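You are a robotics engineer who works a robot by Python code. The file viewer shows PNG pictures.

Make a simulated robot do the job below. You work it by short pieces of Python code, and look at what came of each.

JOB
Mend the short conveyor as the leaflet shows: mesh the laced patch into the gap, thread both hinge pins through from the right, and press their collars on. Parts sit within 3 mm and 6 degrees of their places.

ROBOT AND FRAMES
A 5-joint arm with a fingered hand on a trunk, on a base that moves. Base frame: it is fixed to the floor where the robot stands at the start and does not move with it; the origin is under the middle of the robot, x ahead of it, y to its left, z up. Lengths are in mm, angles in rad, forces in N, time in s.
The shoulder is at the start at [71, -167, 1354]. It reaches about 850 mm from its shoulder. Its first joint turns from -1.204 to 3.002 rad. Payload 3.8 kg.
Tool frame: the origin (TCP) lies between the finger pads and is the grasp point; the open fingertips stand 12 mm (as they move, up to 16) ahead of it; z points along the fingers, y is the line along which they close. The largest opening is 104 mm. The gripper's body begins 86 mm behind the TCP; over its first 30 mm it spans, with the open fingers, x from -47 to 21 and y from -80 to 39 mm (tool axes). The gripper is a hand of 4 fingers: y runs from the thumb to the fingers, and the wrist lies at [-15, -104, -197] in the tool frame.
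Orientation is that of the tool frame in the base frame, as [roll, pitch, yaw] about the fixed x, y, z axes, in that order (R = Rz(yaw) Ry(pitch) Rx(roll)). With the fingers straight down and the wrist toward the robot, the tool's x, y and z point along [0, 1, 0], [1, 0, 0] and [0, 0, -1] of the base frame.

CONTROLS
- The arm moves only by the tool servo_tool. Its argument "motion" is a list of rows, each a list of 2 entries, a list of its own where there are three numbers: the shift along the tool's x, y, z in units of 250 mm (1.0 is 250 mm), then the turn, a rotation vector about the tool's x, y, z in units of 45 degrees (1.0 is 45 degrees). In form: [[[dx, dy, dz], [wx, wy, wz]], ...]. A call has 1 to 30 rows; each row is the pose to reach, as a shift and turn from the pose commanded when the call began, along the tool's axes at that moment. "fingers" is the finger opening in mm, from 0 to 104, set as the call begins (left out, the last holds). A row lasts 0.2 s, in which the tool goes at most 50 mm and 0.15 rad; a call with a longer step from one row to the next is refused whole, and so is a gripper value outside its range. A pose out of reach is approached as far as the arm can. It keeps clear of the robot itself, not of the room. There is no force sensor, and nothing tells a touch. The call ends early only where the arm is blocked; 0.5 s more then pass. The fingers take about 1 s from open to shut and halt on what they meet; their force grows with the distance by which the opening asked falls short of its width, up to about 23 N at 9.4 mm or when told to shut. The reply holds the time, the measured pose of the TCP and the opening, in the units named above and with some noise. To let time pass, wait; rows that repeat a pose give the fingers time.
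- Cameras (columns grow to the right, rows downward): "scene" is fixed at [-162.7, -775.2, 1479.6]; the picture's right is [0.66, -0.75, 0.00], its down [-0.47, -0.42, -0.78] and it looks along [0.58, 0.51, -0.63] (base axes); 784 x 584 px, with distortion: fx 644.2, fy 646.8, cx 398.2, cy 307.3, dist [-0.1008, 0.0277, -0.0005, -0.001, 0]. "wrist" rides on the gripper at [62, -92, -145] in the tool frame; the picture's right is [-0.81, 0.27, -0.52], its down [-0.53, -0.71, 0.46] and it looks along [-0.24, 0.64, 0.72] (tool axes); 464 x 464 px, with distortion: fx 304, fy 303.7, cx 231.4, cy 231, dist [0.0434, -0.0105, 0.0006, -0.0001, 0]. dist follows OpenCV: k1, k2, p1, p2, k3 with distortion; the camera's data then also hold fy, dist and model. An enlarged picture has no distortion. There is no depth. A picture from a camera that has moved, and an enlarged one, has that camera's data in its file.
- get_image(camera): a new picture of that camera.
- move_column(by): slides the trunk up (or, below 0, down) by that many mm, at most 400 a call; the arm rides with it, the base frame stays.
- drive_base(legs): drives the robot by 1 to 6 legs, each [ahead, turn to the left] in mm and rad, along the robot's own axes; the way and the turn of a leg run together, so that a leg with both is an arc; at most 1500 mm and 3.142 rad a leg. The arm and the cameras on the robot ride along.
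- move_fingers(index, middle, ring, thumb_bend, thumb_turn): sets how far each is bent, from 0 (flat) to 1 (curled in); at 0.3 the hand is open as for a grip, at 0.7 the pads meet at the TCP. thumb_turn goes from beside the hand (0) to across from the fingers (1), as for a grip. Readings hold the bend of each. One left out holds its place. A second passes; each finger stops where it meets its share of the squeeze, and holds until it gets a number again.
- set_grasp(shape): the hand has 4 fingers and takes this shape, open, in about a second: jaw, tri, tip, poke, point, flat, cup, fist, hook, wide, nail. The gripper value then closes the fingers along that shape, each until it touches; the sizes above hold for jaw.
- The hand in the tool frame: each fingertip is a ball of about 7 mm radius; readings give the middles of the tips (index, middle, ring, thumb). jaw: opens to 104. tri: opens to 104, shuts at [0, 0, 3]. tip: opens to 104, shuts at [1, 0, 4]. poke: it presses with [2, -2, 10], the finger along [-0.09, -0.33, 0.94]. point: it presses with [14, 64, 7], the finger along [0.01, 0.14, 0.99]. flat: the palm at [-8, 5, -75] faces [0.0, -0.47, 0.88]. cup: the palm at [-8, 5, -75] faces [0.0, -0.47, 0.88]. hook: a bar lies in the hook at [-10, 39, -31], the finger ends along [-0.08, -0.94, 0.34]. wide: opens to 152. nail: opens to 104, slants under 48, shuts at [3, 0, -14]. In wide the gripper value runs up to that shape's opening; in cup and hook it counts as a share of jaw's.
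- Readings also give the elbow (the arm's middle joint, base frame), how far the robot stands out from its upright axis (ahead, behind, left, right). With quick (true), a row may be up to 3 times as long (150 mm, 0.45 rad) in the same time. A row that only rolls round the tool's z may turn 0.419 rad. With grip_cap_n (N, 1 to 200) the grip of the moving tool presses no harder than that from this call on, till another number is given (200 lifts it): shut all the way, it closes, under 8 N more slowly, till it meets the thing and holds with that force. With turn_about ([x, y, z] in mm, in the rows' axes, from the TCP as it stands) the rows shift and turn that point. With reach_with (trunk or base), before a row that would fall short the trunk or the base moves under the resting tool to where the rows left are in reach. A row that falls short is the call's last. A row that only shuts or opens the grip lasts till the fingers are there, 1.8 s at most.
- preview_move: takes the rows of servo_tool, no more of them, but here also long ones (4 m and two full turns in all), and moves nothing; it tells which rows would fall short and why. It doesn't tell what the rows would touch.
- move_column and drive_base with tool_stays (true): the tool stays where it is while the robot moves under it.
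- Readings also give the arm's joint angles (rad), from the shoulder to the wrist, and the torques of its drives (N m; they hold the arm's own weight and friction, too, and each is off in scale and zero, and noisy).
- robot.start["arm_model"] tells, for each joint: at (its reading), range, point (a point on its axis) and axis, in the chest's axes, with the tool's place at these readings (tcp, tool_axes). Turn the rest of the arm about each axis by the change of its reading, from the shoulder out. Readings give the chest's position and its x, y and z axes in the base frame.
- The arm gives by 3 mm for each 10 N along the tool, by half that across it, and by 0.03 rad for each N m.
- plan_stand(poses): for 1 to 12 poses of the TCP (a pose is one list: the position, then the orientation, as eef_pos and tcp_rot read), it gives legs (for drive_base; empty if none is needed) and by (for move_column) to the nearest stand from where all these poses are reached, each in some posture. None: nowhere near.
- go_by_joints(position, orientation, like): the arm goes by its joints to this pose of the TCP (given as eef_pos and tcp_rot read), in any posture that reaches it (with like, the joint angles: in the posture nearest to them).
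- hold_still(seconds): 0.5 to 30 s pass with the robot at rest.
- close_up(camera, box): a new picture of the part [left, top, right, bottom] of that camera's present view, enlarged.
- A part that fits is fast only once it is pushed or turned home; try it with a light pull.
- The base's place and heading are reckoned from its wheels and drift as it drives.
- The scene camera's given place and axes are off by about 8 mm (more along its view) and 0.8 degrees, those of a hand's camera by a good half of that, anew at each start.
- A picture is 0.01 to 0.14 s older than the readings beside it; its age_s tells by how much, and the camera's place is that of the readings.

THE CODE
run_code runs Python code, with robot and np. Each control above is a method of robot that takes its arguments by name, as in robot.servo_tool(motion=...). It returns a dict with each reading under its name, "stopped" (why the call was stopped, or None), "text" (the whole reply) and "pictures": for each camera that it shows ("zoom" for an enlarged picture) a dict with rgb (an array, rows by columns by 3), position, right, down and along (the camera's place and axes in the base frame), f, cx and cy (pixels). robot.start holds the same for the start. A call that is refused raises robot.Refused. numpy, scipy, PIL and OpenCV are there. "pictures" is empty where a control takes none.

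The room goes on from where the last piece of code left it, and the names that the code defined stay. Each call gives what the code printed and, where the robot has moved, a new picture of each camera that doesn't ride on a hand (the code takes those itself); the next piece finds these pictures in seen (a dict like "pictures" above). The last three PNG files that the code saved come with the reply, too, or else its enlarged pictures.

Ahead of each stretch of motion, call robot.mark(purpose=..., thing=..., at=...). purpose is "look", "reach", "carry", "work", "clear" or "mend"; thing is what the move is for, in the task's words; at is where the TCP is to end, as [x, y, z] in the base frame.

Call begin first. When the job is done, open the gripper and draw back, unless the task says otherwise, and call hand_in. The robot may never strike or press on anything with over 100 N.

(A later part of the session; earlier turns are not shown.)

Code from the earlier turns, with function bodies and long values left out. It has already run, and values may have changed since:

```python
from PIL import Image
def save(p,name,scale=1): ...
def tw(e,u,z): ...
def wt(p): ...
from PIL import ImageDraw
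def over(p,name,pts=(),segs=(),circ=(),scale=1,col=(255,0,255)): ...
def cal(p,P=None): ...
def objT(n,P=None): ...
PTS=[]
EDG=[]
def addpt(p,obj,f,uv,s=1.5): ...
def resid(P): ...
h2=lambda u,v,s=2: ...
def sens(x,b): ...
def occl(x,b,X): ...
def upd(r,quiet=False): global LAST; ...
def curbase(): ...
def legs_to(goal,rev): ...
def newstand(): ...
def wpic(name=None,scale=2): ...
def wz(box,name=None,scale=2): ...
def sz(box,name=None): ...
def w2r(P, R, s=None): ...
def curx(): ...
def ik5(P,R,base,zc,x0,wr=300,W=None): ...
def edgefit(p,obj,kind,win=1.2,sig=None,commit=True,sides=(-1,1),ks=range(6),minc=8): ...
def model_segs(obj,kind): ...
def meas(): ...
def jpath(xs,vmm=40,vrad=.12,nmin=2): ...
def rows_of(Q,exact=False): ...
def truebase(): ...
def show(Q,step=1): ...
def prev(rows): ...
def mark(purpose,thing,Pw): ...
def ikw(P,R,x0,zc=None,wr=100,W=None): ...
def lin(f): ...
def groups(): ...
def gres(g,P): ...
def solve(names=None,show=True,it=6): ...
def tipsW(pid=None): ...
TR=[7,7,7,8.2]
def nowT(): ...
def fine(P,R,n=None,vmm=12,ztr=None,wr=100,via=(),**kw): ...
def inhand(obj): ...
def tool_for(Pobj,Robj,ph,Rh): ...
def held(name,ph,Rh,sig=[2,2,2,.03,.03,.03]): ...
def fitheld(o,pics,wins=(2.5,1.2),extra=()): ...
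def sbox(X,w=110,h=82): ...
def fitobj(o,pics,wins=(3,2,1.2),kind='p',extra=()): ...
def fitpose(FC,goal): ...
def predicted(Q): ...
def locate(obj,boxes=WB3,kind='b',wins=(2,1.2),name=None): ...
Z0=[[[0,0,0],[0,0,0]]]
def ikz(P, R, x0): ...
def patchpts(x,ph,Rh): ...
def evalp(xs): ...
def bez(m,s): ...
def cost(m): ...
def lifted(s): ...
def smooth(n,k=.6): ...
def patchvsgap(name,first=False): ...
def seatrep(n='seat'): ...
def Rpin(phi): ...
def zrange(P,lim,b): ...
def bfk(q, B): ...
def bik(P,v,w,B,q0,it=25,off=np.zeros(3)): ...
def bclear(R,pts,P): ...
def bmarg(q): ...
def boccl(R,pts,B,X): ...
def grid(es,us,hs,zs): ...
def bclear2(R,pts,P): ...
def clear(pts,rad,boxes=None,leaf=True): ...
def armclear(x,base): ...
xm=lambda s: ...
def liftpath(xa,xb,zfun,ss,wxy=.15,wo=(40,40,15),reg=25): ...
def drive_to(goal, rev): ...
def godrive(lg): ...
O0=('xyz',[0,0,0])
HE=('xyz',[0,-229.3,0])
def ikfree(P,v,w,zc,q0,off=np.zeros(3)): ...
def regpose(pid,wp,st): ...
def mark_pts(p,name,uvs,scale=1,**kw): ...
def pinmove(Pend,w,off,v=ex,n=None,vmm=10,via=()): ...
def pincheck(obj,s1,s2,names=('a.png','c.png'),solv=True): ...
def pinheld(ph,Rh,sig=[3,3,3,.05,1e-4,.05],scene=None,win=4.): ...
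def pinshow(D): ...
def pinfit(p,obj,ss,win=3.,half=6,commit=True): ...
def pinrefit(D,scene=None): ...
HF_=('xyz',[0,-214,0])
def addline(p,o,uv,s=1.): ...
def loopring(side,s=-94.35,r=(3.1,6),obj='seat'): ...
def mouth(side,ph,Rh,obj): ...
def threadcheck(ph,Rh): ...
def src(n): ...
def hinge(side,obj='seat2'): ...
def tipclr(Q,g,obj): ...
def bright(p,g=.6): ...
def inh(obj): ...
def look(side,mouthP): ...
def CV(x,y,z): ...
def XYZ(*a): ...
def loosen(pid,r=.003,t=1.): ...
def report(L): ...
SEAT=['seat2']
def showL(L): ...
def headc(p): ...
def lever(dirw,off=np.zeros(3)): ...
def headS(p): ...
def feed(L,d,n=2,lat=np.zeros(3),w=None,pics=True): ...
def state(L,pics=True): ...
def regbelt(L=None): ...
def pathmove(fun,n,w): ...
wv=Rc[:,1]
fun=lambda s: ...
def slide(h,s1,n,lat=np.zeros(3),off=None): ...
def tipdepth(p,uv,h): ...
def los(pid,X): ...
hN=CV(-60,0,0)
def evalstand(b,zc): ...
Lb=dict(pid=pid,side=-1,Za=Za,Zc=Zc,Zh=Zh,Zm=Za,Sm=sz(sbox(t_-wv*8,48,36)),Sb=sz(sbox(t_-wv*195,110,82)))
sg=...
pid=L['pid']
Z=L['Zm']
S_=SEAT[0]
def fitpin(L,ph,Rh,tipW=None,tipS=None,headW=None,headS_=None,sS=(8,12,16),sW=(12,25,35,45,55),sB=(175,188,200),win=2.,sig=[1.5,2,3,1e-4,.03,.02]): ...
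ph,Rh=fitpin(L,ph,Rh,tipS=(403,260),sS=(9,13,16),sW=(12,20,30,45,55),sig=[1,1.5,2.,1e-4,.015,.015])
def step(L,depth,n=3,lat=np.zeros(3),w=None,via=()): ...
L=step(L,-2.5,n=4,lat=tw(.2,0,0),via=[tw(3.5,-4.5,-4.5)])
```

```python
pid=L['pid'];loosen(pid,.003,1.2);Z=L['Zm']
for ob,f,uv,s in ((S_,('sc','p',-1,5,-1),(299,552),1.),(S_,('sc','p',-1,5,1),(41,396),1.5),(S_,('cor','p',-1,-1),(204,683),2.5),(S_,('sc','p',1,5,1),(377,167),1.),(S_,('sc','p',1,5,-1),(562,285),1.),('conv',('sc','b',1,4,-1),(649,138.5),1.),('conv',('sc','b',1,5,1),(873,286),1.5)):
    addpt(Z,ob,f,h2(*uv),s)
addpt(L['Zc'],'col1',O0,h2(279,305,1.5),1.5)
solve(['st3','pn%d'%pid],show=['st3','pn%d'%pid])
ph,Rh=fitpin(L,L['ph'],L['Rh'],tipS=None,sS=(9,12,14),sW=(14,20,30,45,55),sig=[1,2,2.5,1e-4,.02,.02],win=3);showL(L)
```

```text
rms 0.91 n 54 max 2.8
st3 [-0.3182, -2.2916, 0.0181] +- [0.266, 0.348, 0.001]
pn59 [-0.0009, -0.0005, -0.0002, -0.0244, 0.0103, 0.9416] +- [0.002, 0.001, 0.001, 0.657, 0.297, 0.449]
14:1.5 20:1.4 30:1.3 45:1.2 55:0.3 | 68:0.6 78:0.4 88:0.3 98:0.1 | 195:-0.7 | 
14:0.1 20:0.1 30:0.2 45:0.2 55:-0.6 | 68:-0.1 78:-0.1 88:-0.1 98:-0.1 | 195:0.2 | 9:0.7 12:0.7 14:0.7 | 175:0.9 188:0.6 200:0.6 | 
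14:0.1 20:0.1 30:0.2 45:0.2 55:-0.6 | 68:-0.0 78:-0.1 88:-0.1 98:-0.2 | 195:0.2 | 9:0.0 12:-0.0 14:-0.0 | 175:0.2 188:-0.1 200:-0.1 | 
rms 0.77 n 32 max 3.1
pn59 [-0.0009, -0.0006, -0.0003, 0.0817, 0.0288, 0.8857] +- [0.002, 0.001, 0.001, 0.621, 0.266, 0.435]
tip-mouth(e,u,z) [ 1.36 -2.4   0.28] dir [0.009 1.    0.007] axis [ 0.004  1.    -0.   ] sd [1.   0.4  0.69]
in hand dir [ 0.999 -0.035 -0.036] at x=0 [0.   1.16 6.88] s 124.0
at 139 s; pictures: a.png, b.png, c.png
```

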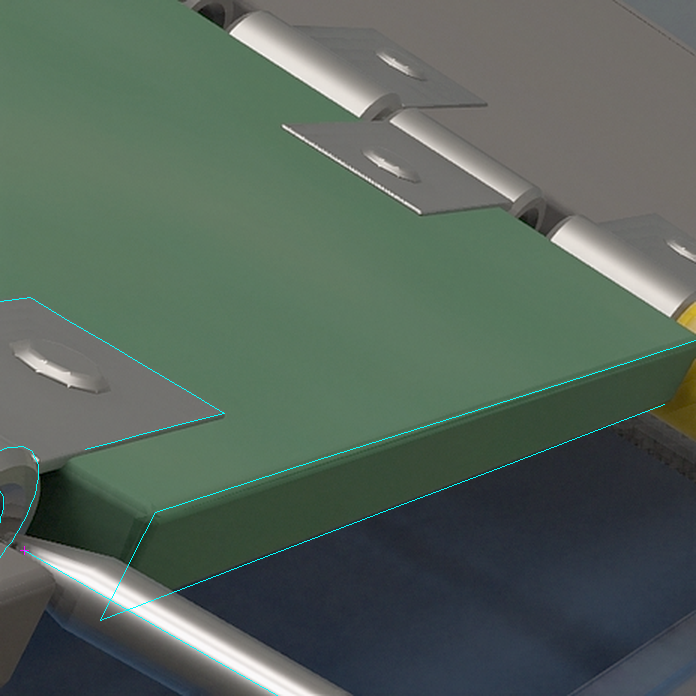

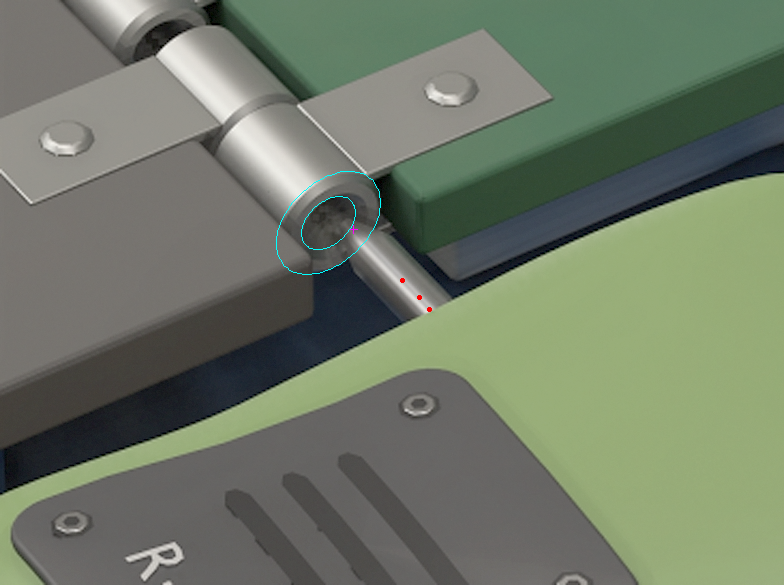

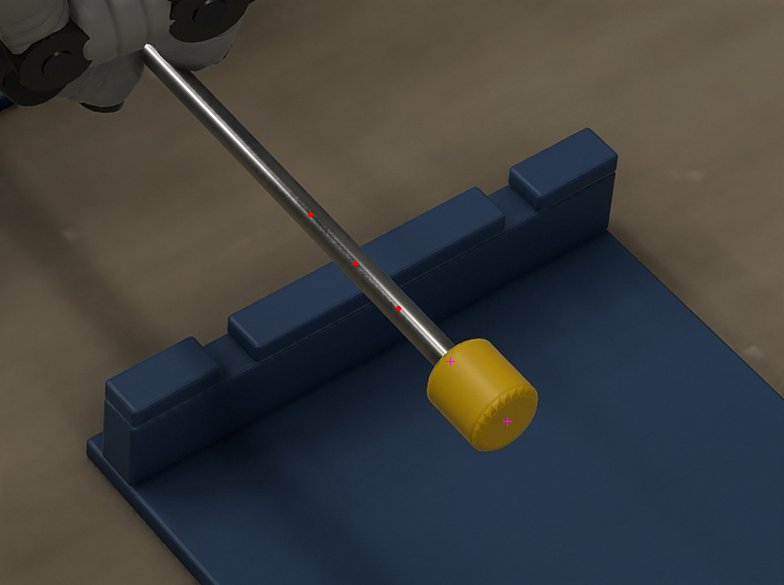

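```python
HW0=headc(L['Zh'])[0]
L=step(L,4,n=4,lat=tw(.2,0,0),via=[tw(.3,-2,0)]);state(L,False)
```

```text
n 4 end [  -0.21    0.66    2.     -0.58    0.68 1250.9 ] marg 0.51 z [ 0.56 -0.03 -0.83]
t 140.0 None moved [-0.1  5.6  1.3] gap 0.0 [[8.8, 6.5, 4.7], [-8.0, 8.4, 3.6], [1.4, -7.9, 3.9]] [3.63, 6.34, 0.13, 6.22, 0.0, 0.6, 0.02]
head in scene: depth 3.1, side offset at hinge height -1.0 | head in hand px [-2.9  0.7]
at 140 s; pictures: scene, a.png, b.png, c.png
```

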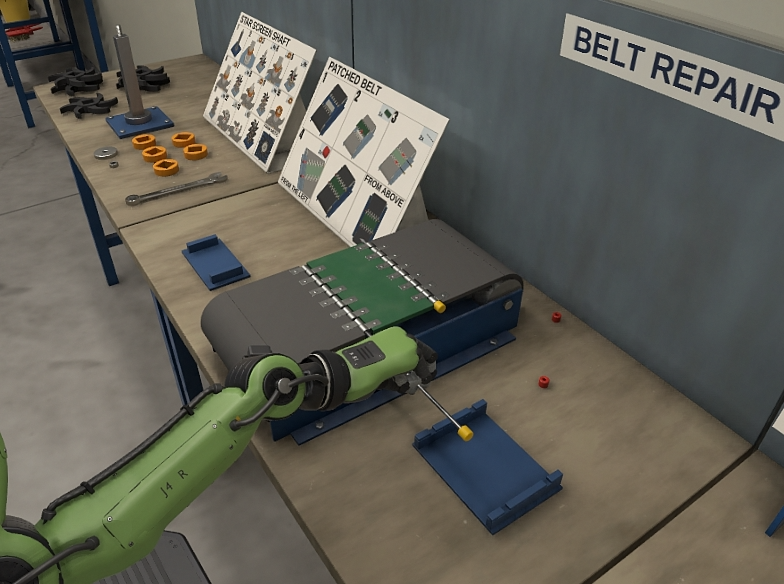

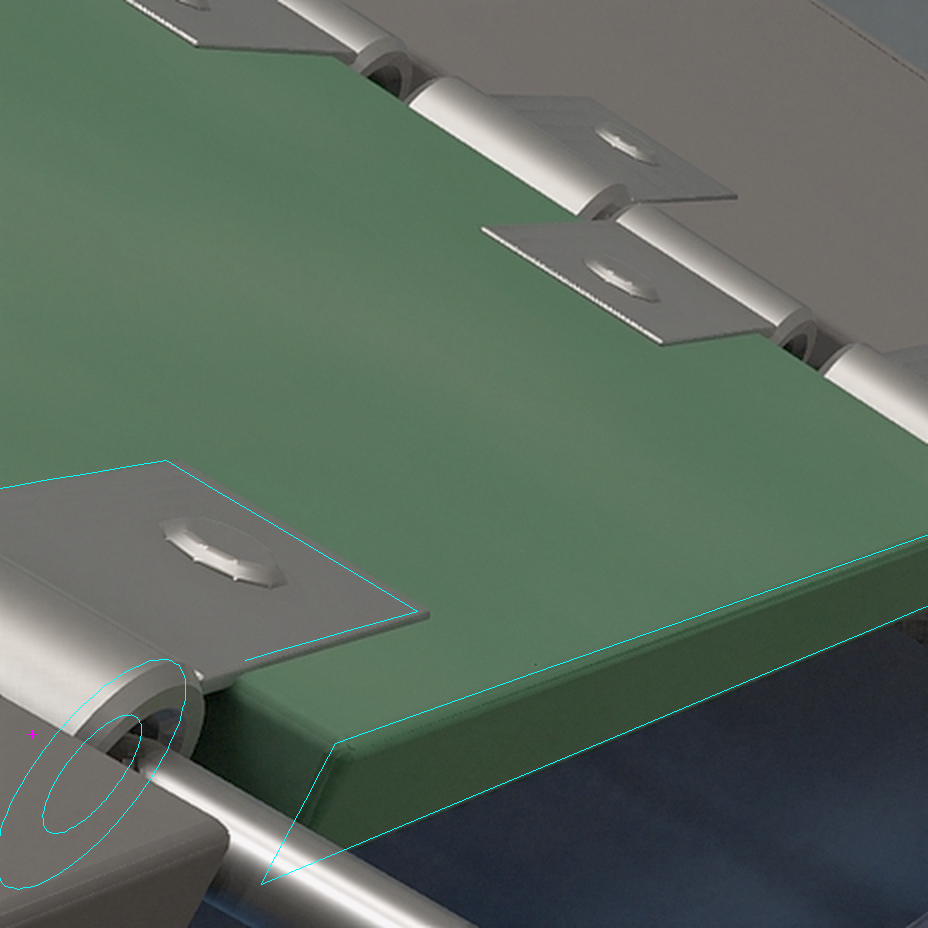

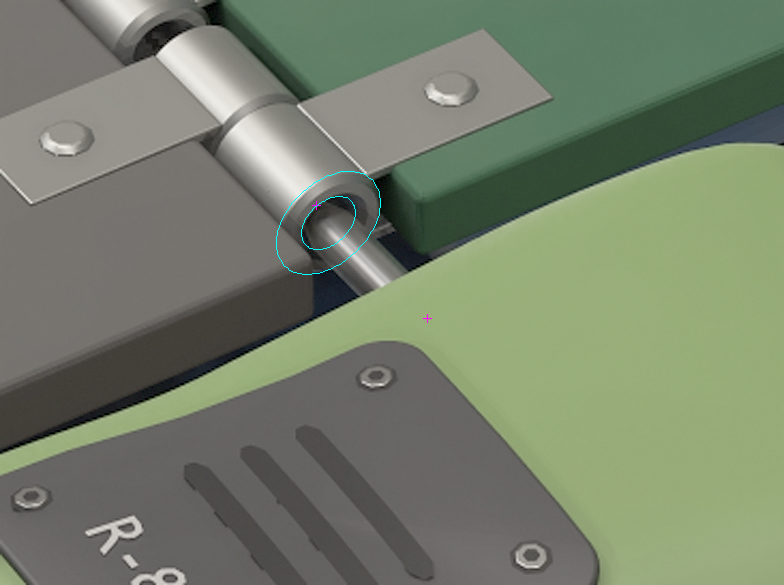

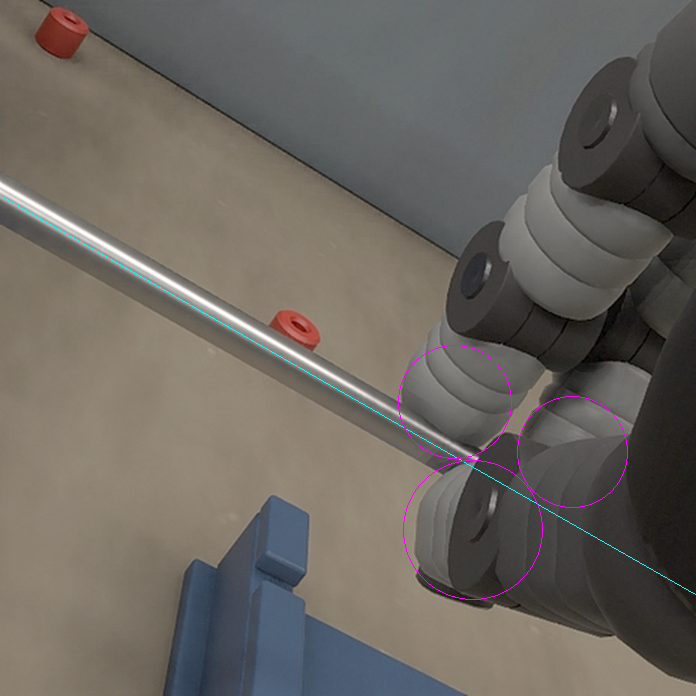

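```python
L=feed(L,15,n=4,lat=tw(.2,0,0))
```

```text
n 4 end [  -0.2     0.61    2.02   -0.61    0.63 1250.8 ] marg 0.5 z [ 0.56 -0.03 -0.83]
t 141.2 None moved [ 0.1 16.2 -0.2] gap 0.0 [[8.8, 6.5, 4.7], [-8.0, 8.4, 3.6], [-0.3, -8.5, 4.4]] [3.08 6.56 6.26 0.73 0.11]
head in scene: depth 18.7, side offset at hinge height 0.1 | head in hand px [-0.9 -0.1]
at 141 s; pictures: scene, a.png, b.png, c.png
```

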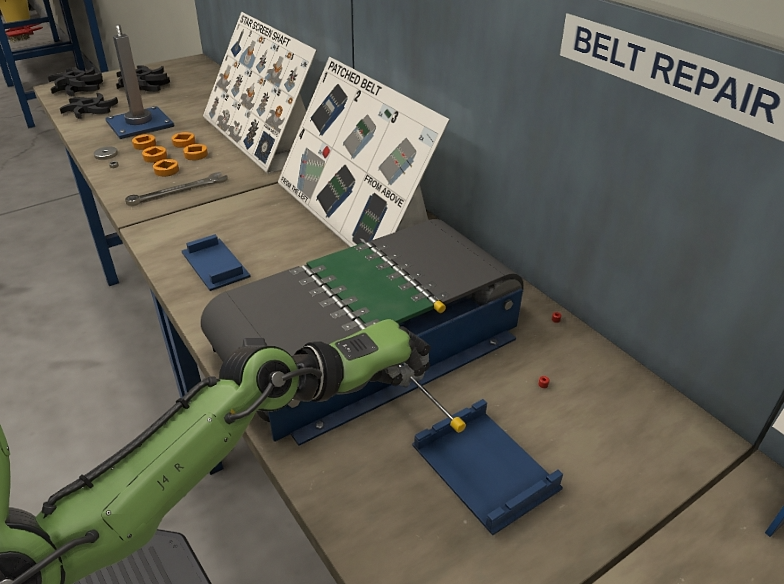

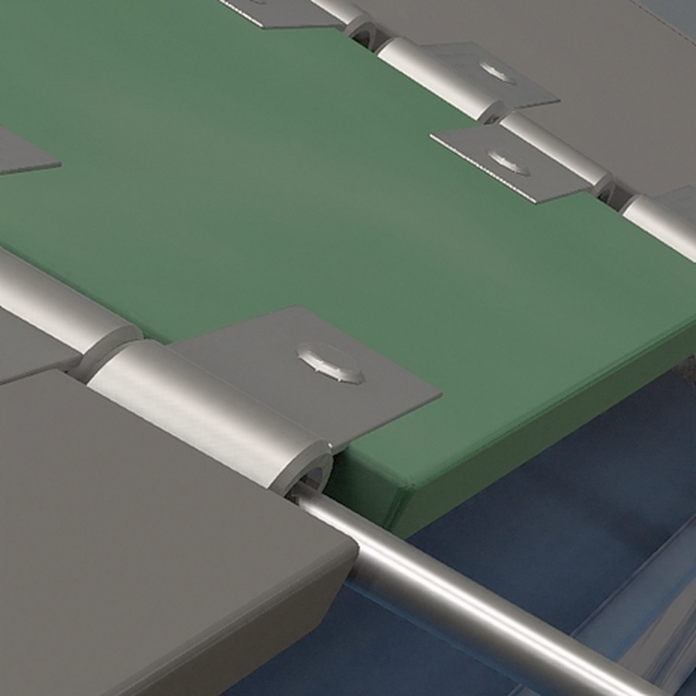

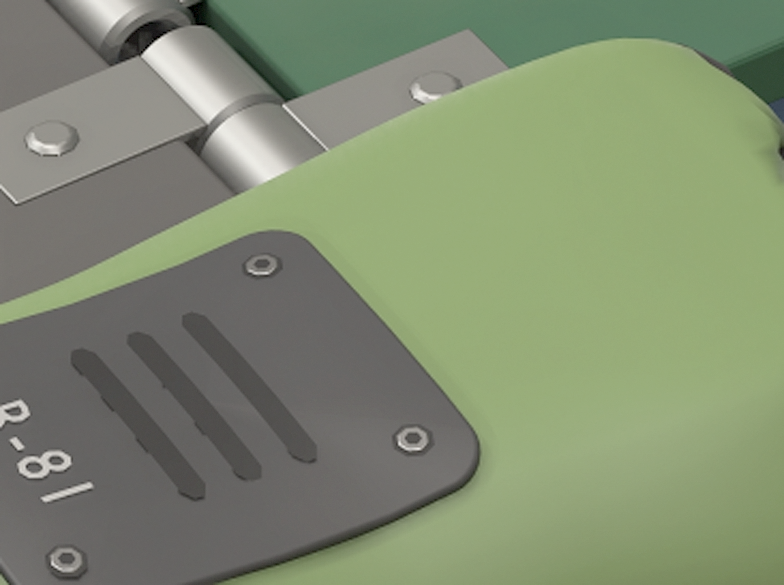

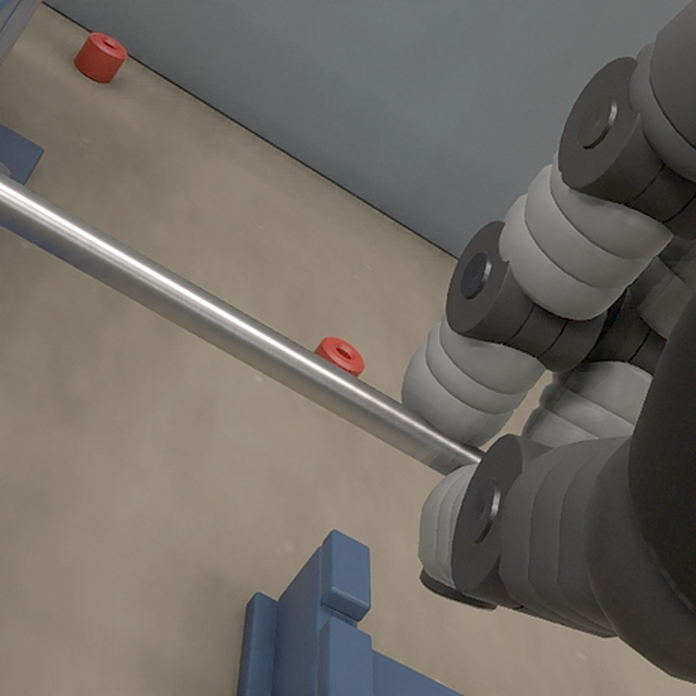

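```python
s_now=(nowT()[0]-hN)@wv;print(s_now)
L=feed(L,-122.5-s_now,n=9)
print(wt(nowT()[0]-hN).round(1))
```

```text
-196.36933307104053
n 9 end [  -0.11    0.3     2.1    -0.84    0.32 1250.9 ] marg 0.41 z [ 0.5  -0.03 -0.86]
t 143.8 None moved [ 0.6 74.3  0.2] gap 0.0 [[8.8, 6.5, 4.7], [-8.0, 8.4, 3.6], [-0.4, -7.2, 4.1]] [3.48 3.06 6.83 0.81 0.09]
head in scene: depth 94.3, side offset at hinge height -1.2 | head in hand px [9.3 8.6]
[  -4.8 -122.3    5.2]
at 144 s; pictures: scene, a.png, b.png, c.png
```

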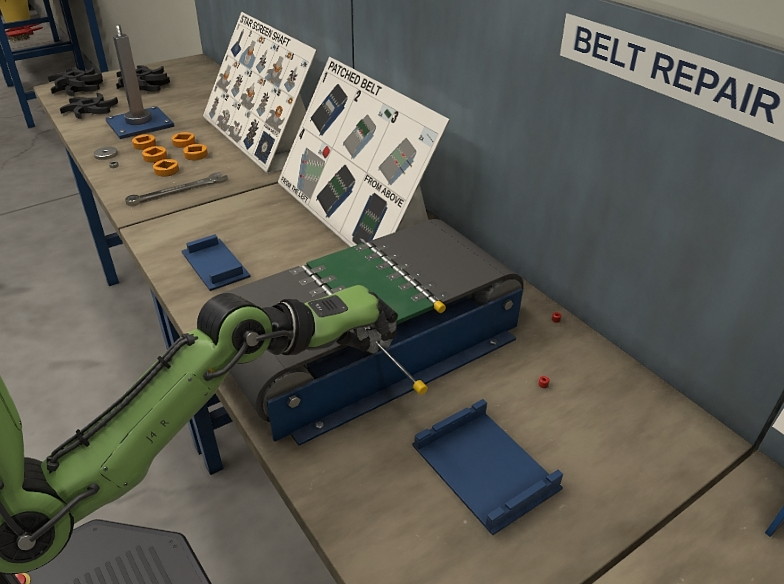

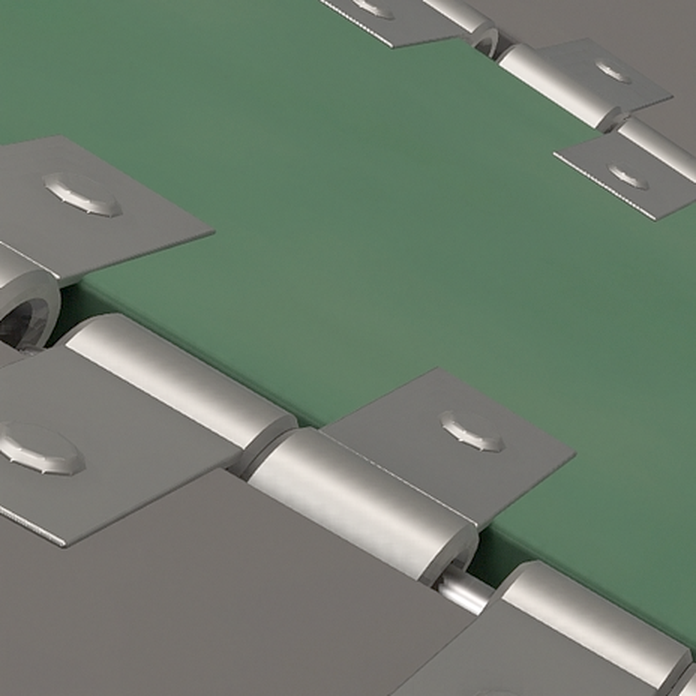

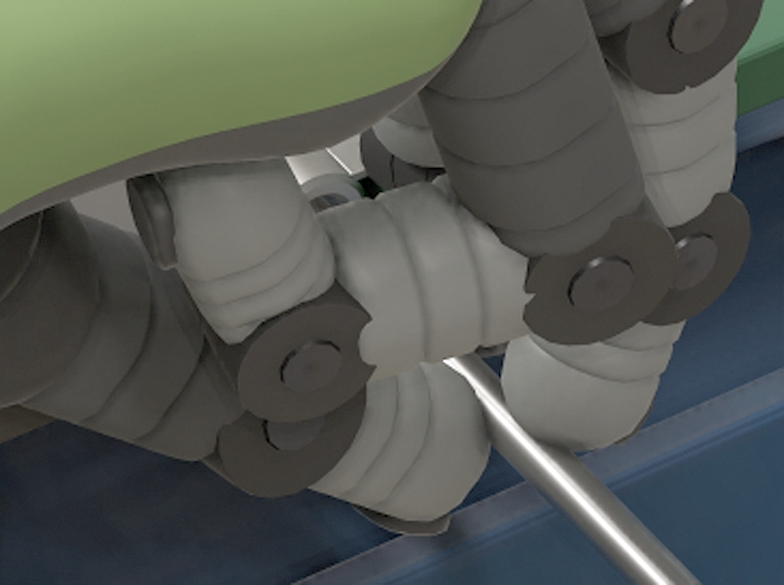

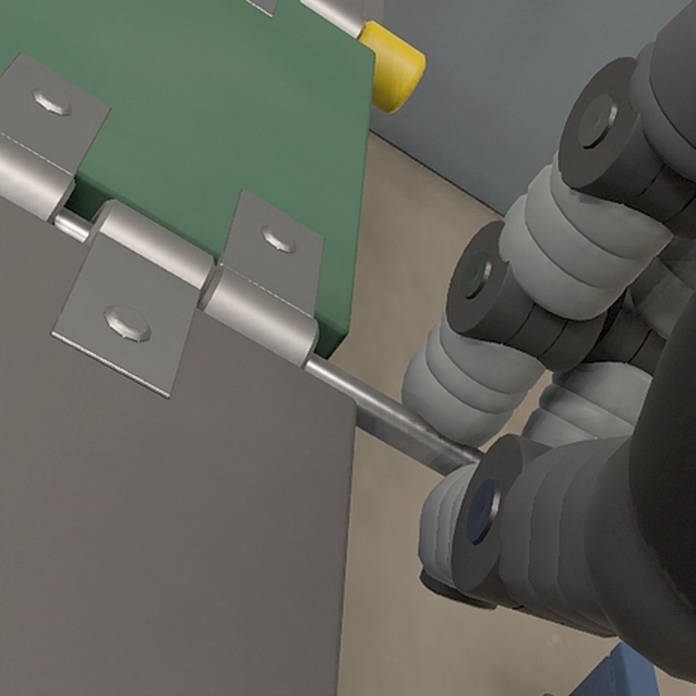

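```python
P0,R0=nowT();s0=(P0-hN)@wv;o0=R0.T@(hN+wv*s0-P0);print(s0,o0)
oP=np.array([0,4.,3.5]);s1=-94.35-(229.3-94.5)-15.5-7
fun=lambda s:(hN+wv*(s0+(s1-s0)*s),o0+(oP-o0)*np.clip((s-.6)/.4,0,1))
rows,Q=pathmove(fun,7,wv);show(Q,2);print(prev(rows))
mark('reach','second hinge pin head',hN+wv*s1)
r=upd(robot.servo_tool(motion=Z0+rows,fingers=30))
r=upd(robot.servo_tool(motion=Z0,fingers=0,grip_cap_n=10))
wpic();Zc=wz([100,170,270,340])
kw=dict(segs=[(hN,hN+wv*-229)],circ=list(zip(tipsW(),TR)));over(bright(cal(Zc)),'a.png',scale=2,**kw)
```

```text
-122.33834566248717 [0.246 1.482 6.9  ]
[  -0.14    0.35    2.09   -0.76    0.37 1250.8 ] [ 402. -247.  892.] z [ 0.53 -0.03 -0.84] x [ 0.04  1.   -0.01] clr 21
[  -0.2     0.54    2.04   -0.59    0.55 1250.8 ] [ 402. -288.  892.] z [ 0.58 -0.01 -0.81] x [ 0.02  1.   -0.  ] clr 42
[  -0.25    0.72    1.96   -0.46    0.74 1250.8 ] [ 402. -335.  890.] z [ 0.59  0.   -0.81] x [0. 1. 0.] clr 62
[  -0.27    0.82    1.9    -0.39    0.84 1250.8 ] [ 402. -365.  887.] z [ 0.58  0.   -0.82] x [0. 1. 0.] clr 72
every row is in reach
t 146.9 stop None tcp(e,u,z) [ 394.9 -373.6  886.4] rot [2.531, 0.001, 1.298] gap 30.8 
  q [-0.271, 0.826, 0.0, 1.897, 0.0, -0.393, 0.838] chest [-132.8, 12.7, 1250.8] base [-132.7, 12.0, -0.23] 
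  tips [[7.2, 21.8, 4.4], [-7.5, 22.8, 3.7], [-24.8, -6.5, -56.3], [-0.3, -23.9, 2.3]] bend [0.58, 0.58, 0.95, 0.58, 1.0] tq [2.99, 8.03, 0.14, 4.75, 0.02, 0.54, 0.04]
t 148.6 stop None tcp(e,u,z) [ 395.1 -373.4  886.5] rot [2.531, 0.003, 1.295] gap 0.1 
  q [-0.269, 0.824, 0.0, 1.899, 0.0, -0.394, 0.834] chest [-132.9, 12.8, 1250.9] base [-132.7, 12.0, -0.23] 
  tips [[9.2, 2.6, 4.3], [-9.8, 3.6, 4.2], [-24.8, -6.5, -56.3], [0.4, -6.7, 2.9]] bend [0.7, 0.71, 0.95, 0.7, 1.0] tq [3.0, 8.12, 0.12, 4.99, -0.01, 0.56, 0.06]
at 149 s; pictures: scene, a.png
```

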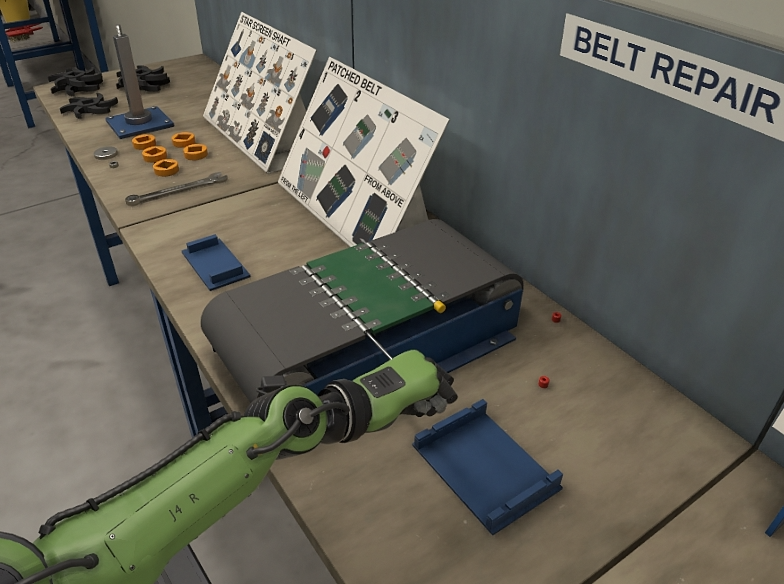

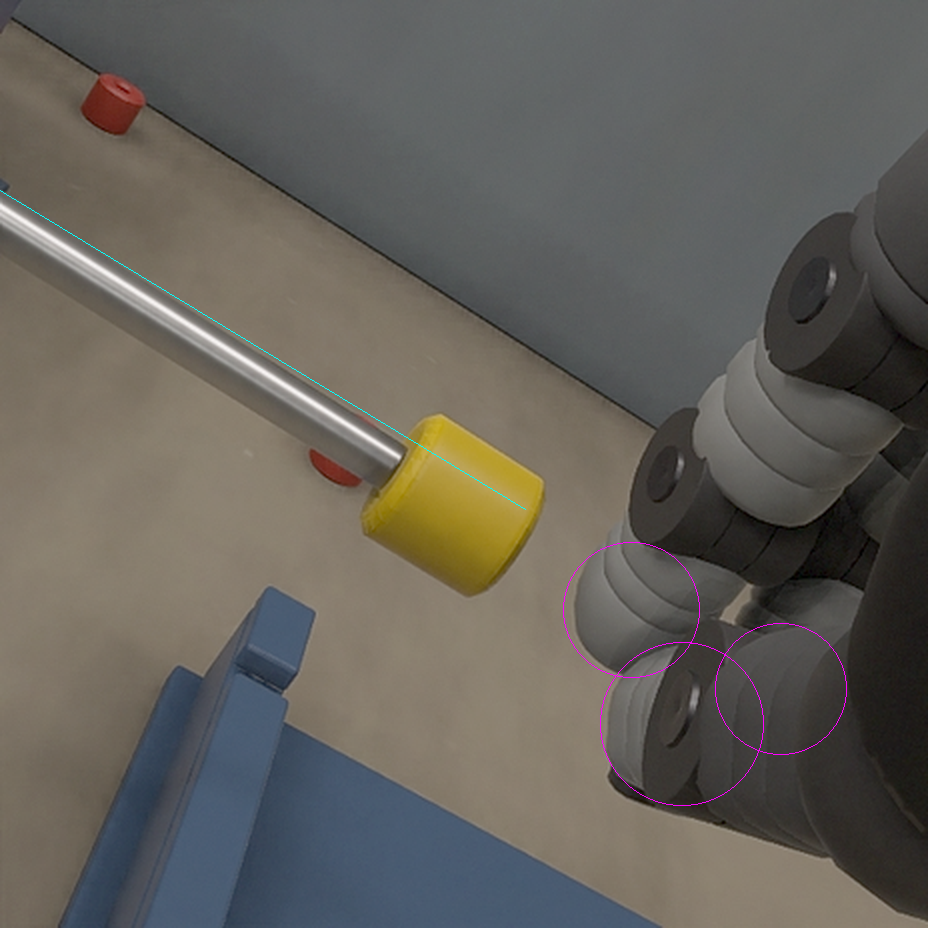

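```python
rows,Q=slide(hN,-134,11,lat=tw(0,0,.8));print(prev(rows))
mark('work','second hinge pin',hN+wv*-126)
r=upd(robot.servo_tool(motion=rows))
wpic();Zc=wz([140,210,250,320]);Sl=sz(sbox(hN+wv*100,60,45))
save(bright(Zc),'a.png',2);over(bright(cal(Sl)),'b.png',pts=[hN+wv*113,hN+wv*119.65])
```

```text
every row is in reach
t 151.3 stop None tcp(e,u,z) [ 397.7 -255.   889.4] rot [2.512, -0.006, 1.294] gap 0.1 
  q [-0.176, 0.372, 0.0, 2.063, 0.0, -0.62, 0.391] chest [-132.8, 13.0, 1250.9] base [-132.7, 12.0, -0.23] 
  tips [[7.8, 2.0, 3.5], [-9.6, 2.3, 2.8], [-25.3, -3.2, -66.3], [0.0, -4.5, 1.8]] bend [0.71, 0.72, 1.0, 0.7, 1.0] tq [3.16, 3.56, 0.12, 6.93, 0.04, 0.74, 0.04]
at 151 s; pictures: scene, a.png, b.png
```

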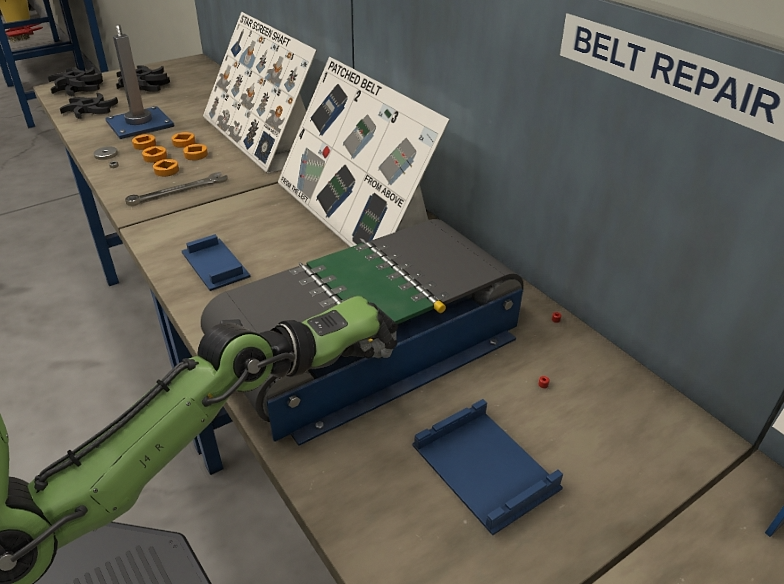

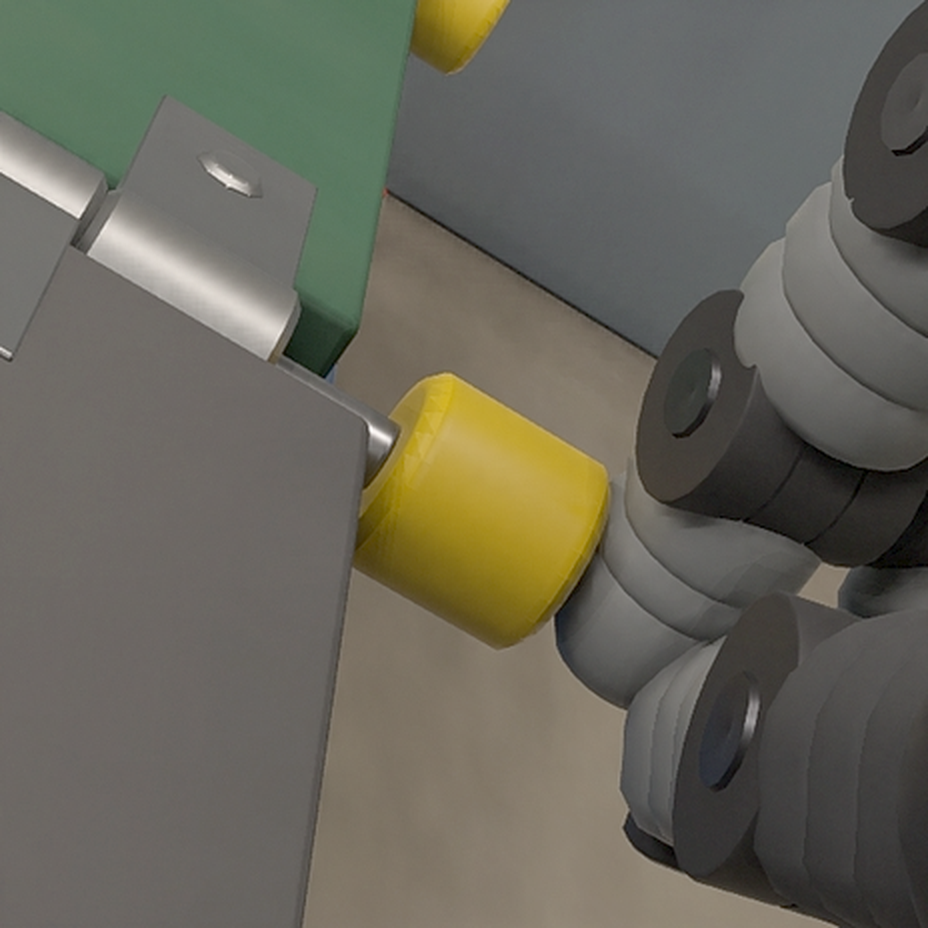

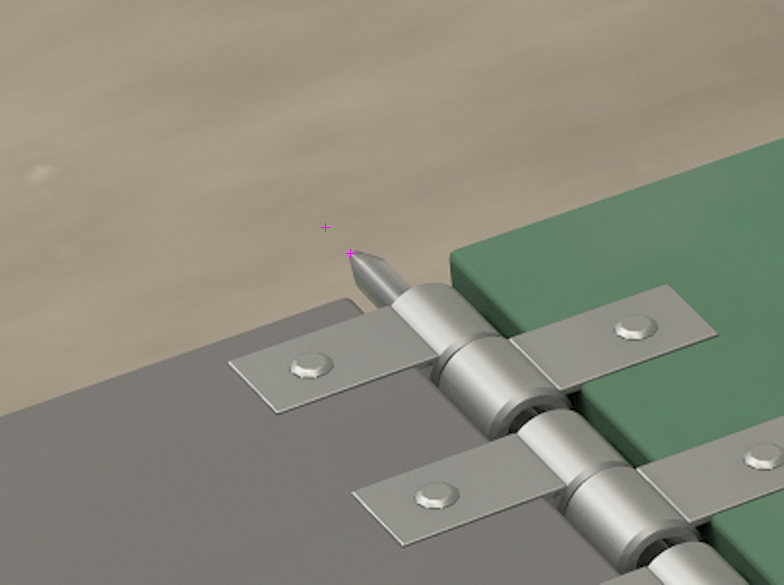

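```python
print(tipdepth(Sl,(354,256),hN))
import cv2
def stack(box,n=6):
    ps=[sz(box) for _ in range(n)];q=dict(ps[0]);q['rgb']=np.mean([p['rgb'].astype(float) for p in ps],0);return q
LF=stack([352,200,392,240],8)
im=Image.fromarray(np.clip((LF['rgb']/255)**.8*255*1.15,0,255).astype(np.uint8));print(im.size,LF['f']);im.resize((im.width*2,im.height*2),Image.LANCZOS).save('a.png')
```

```text
(np.float64(112.2), np.float64(0.03))
(784, 585) 9224.6
at 151 s; pictures: a.png
```

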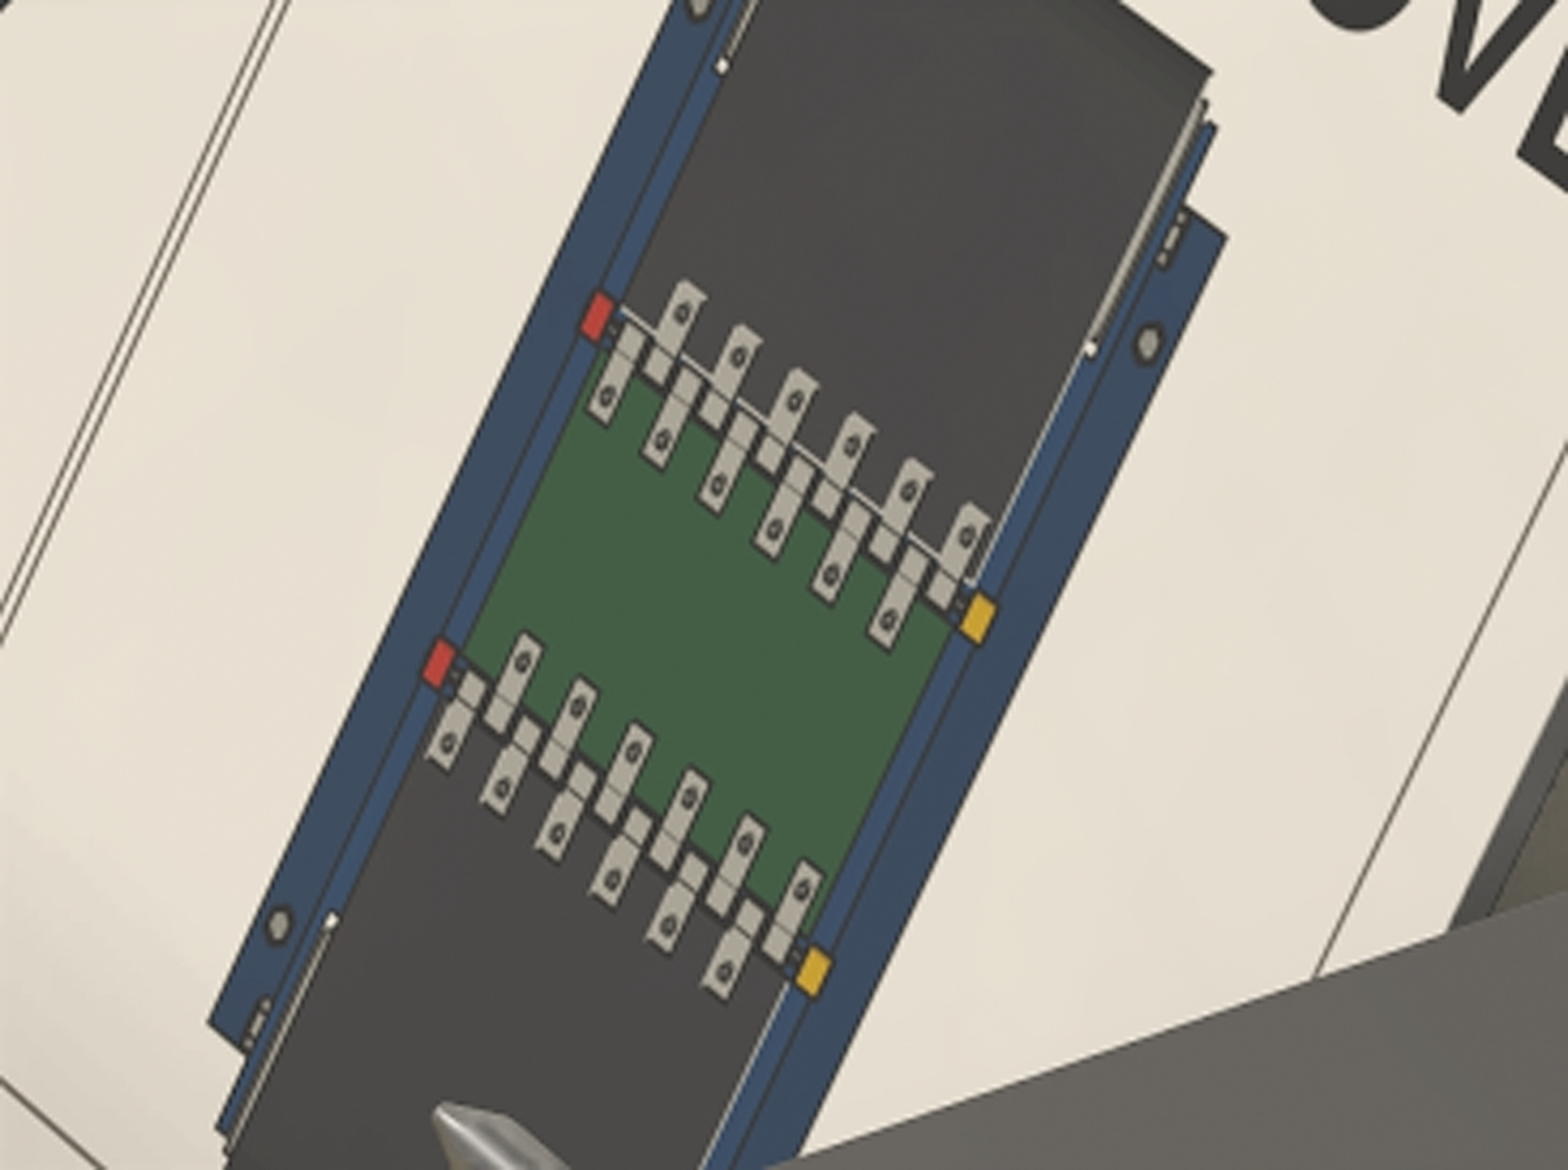

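```python
px=[(683,313),(739,357),(795,401),(852,446),(909,491),(967,537),(607,397),(662,441),(718,486),(774,530),(831,575),(888,621),(523,662),(578,706),(634,751),(689,797),(745,843),(802,889),(448,743),(502,788),(557,834),(613,880),(668,925),(724,972)]
mm=[(78,72-32*k) for k in range(6)]+[(42,88-32*k) for k in range(6)]+[(-42,72-32*k) for k in range(6)]+[(-78,88-32*k) for k in range(6)]
px=np.array([h2(*p) for p in px],float);mm=np.array(mm,float);H_,_=cv2.findHomography(px,mm);res=cv2.perspectiveTransform(px[None],H_)[0]-mm;print(res.std(0))
K=6;T_=np.array([[0,-K,130*K],[-K,0,95*K],[0,0,1.]]);im=cv2.warpPerspective(LF['rgb'].astype(np.float32),T_@H_,(260*K,190*K),flags=cv2.INTER_CUBIC)
o=Image.fromarray(np.clip((im.clip(0)/255)**.8*255*1.15,0,255).astype(np.uint8));d=ImageDraw.Draw(o)
for u_ in(-115,-110,-105,-100,100,105,110,115): d.line([(130-u_)*K,80*K,(130-u_)*K,110*K],fill=(255,0,255));d.text(((130-u_)*K-10,112*K+(u_%10)*3),str(u_))
o.save('a.png')
for e_ in(60,-60):
    pr=im[(95-e_-3)*K:(95-e_+3)*K].mean(0);u_=130-np.arange(len(pr))/K
    for nm,sgn,sig_ in(('collar',1,pr[:,0]-pr[:,1]),('head',-1,pr[:,0]-pr[:,2])):
        m=(u_*sgn>95)&(u_*sgn<125);a=sig_[m];th=(a.max()+np.median(a[a<a.max()*.2]))/2;uu=u_[m][a>th];print(e_,nm,uu.min().round(1),uu.max().round(1),uu.mean().round(1))
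```

```text
[0.184 0.128]
60 collar 103.5 112.3 107.9
60 head -113.0 -102.5 -107.8
-60 collar 103.3 112.3 107.8
-60 head -113.3 -102.8 -108.1
at 151 s; pictures: a.png
```

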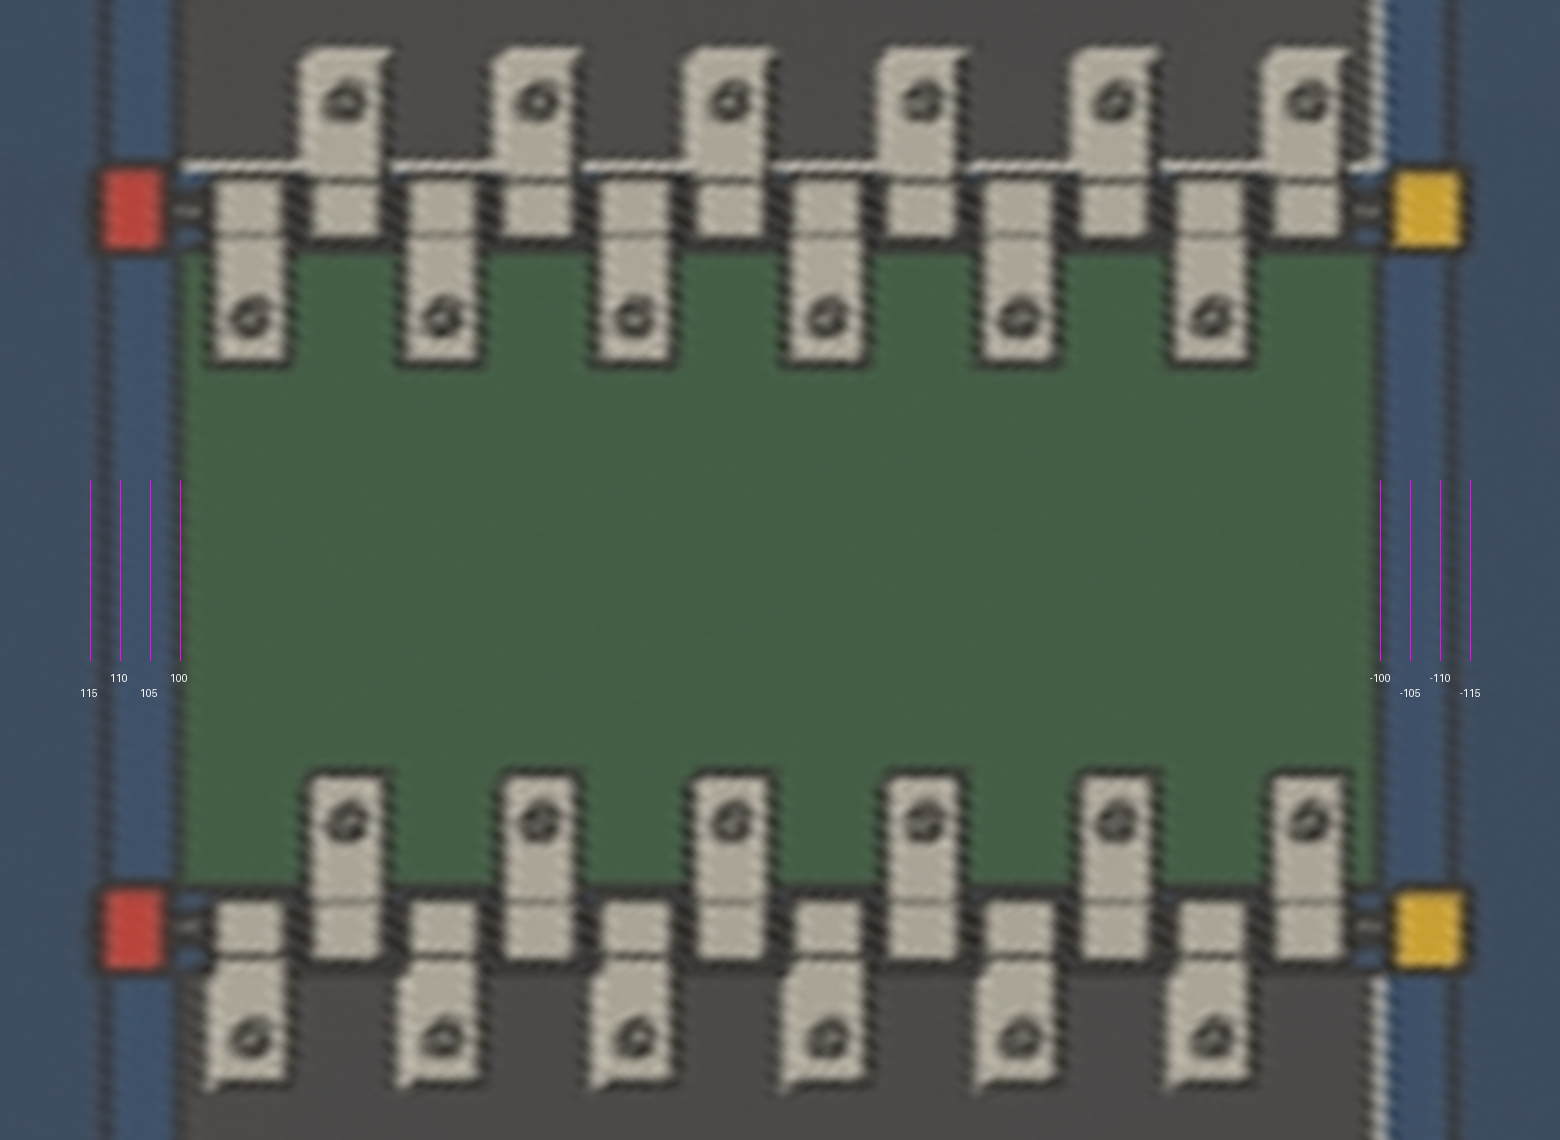

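```python
def nudge(h,d,n=2):
    s_now=(nowT()[0]-h)@wv;rows,Q=slide(h,s_now+d,n);r=upd(robot.servo_tool(motion=rows))
    wpic();Zc=wz([140,210,250,320]);Sl=sz(sbox(h+wv*100,60,45))
    save(bright(Zc),'a.png',2);over(bright(cal(Sl)),'b.png',pts=[h+wv*114,h+wv*119.65]);print('head px',headc(Zc));return Zc,Sl
print(headc(Zc))
Zc,Sl=nudge(hN,2.5)
```

```text
(array([244.725, 247.331]), np.int64(9470))
t 152.1 stop None tcp(e,u,z) [ 398.3 -250.7  887.7] rot [2.517, -0.001, 1.297] gap 0.1 
  q [-0.173, 0.358, 0.0, 2.065, 0.0, -0.63, 0.37] chest [-132.9, 12.8, 1250.9] base [-132.7, 12.0, -0.23] 
  tips [[7.8, 2.0, 3.5], [-9.6, 2.3, 2.8], [-25.3, -3.2, -66.3], [0.0, -4.5, 1.8]] bend [0.71, 0.72, 1.0, 0.7, 1.0] tq [3.48, 3.37, 0.18, 6.51, 0.02, 0.67, 0.02]
head px (array([253.812, 237.127]), np.int64(8427))
at 152 s; pictures: scene, a.png, b.png
```

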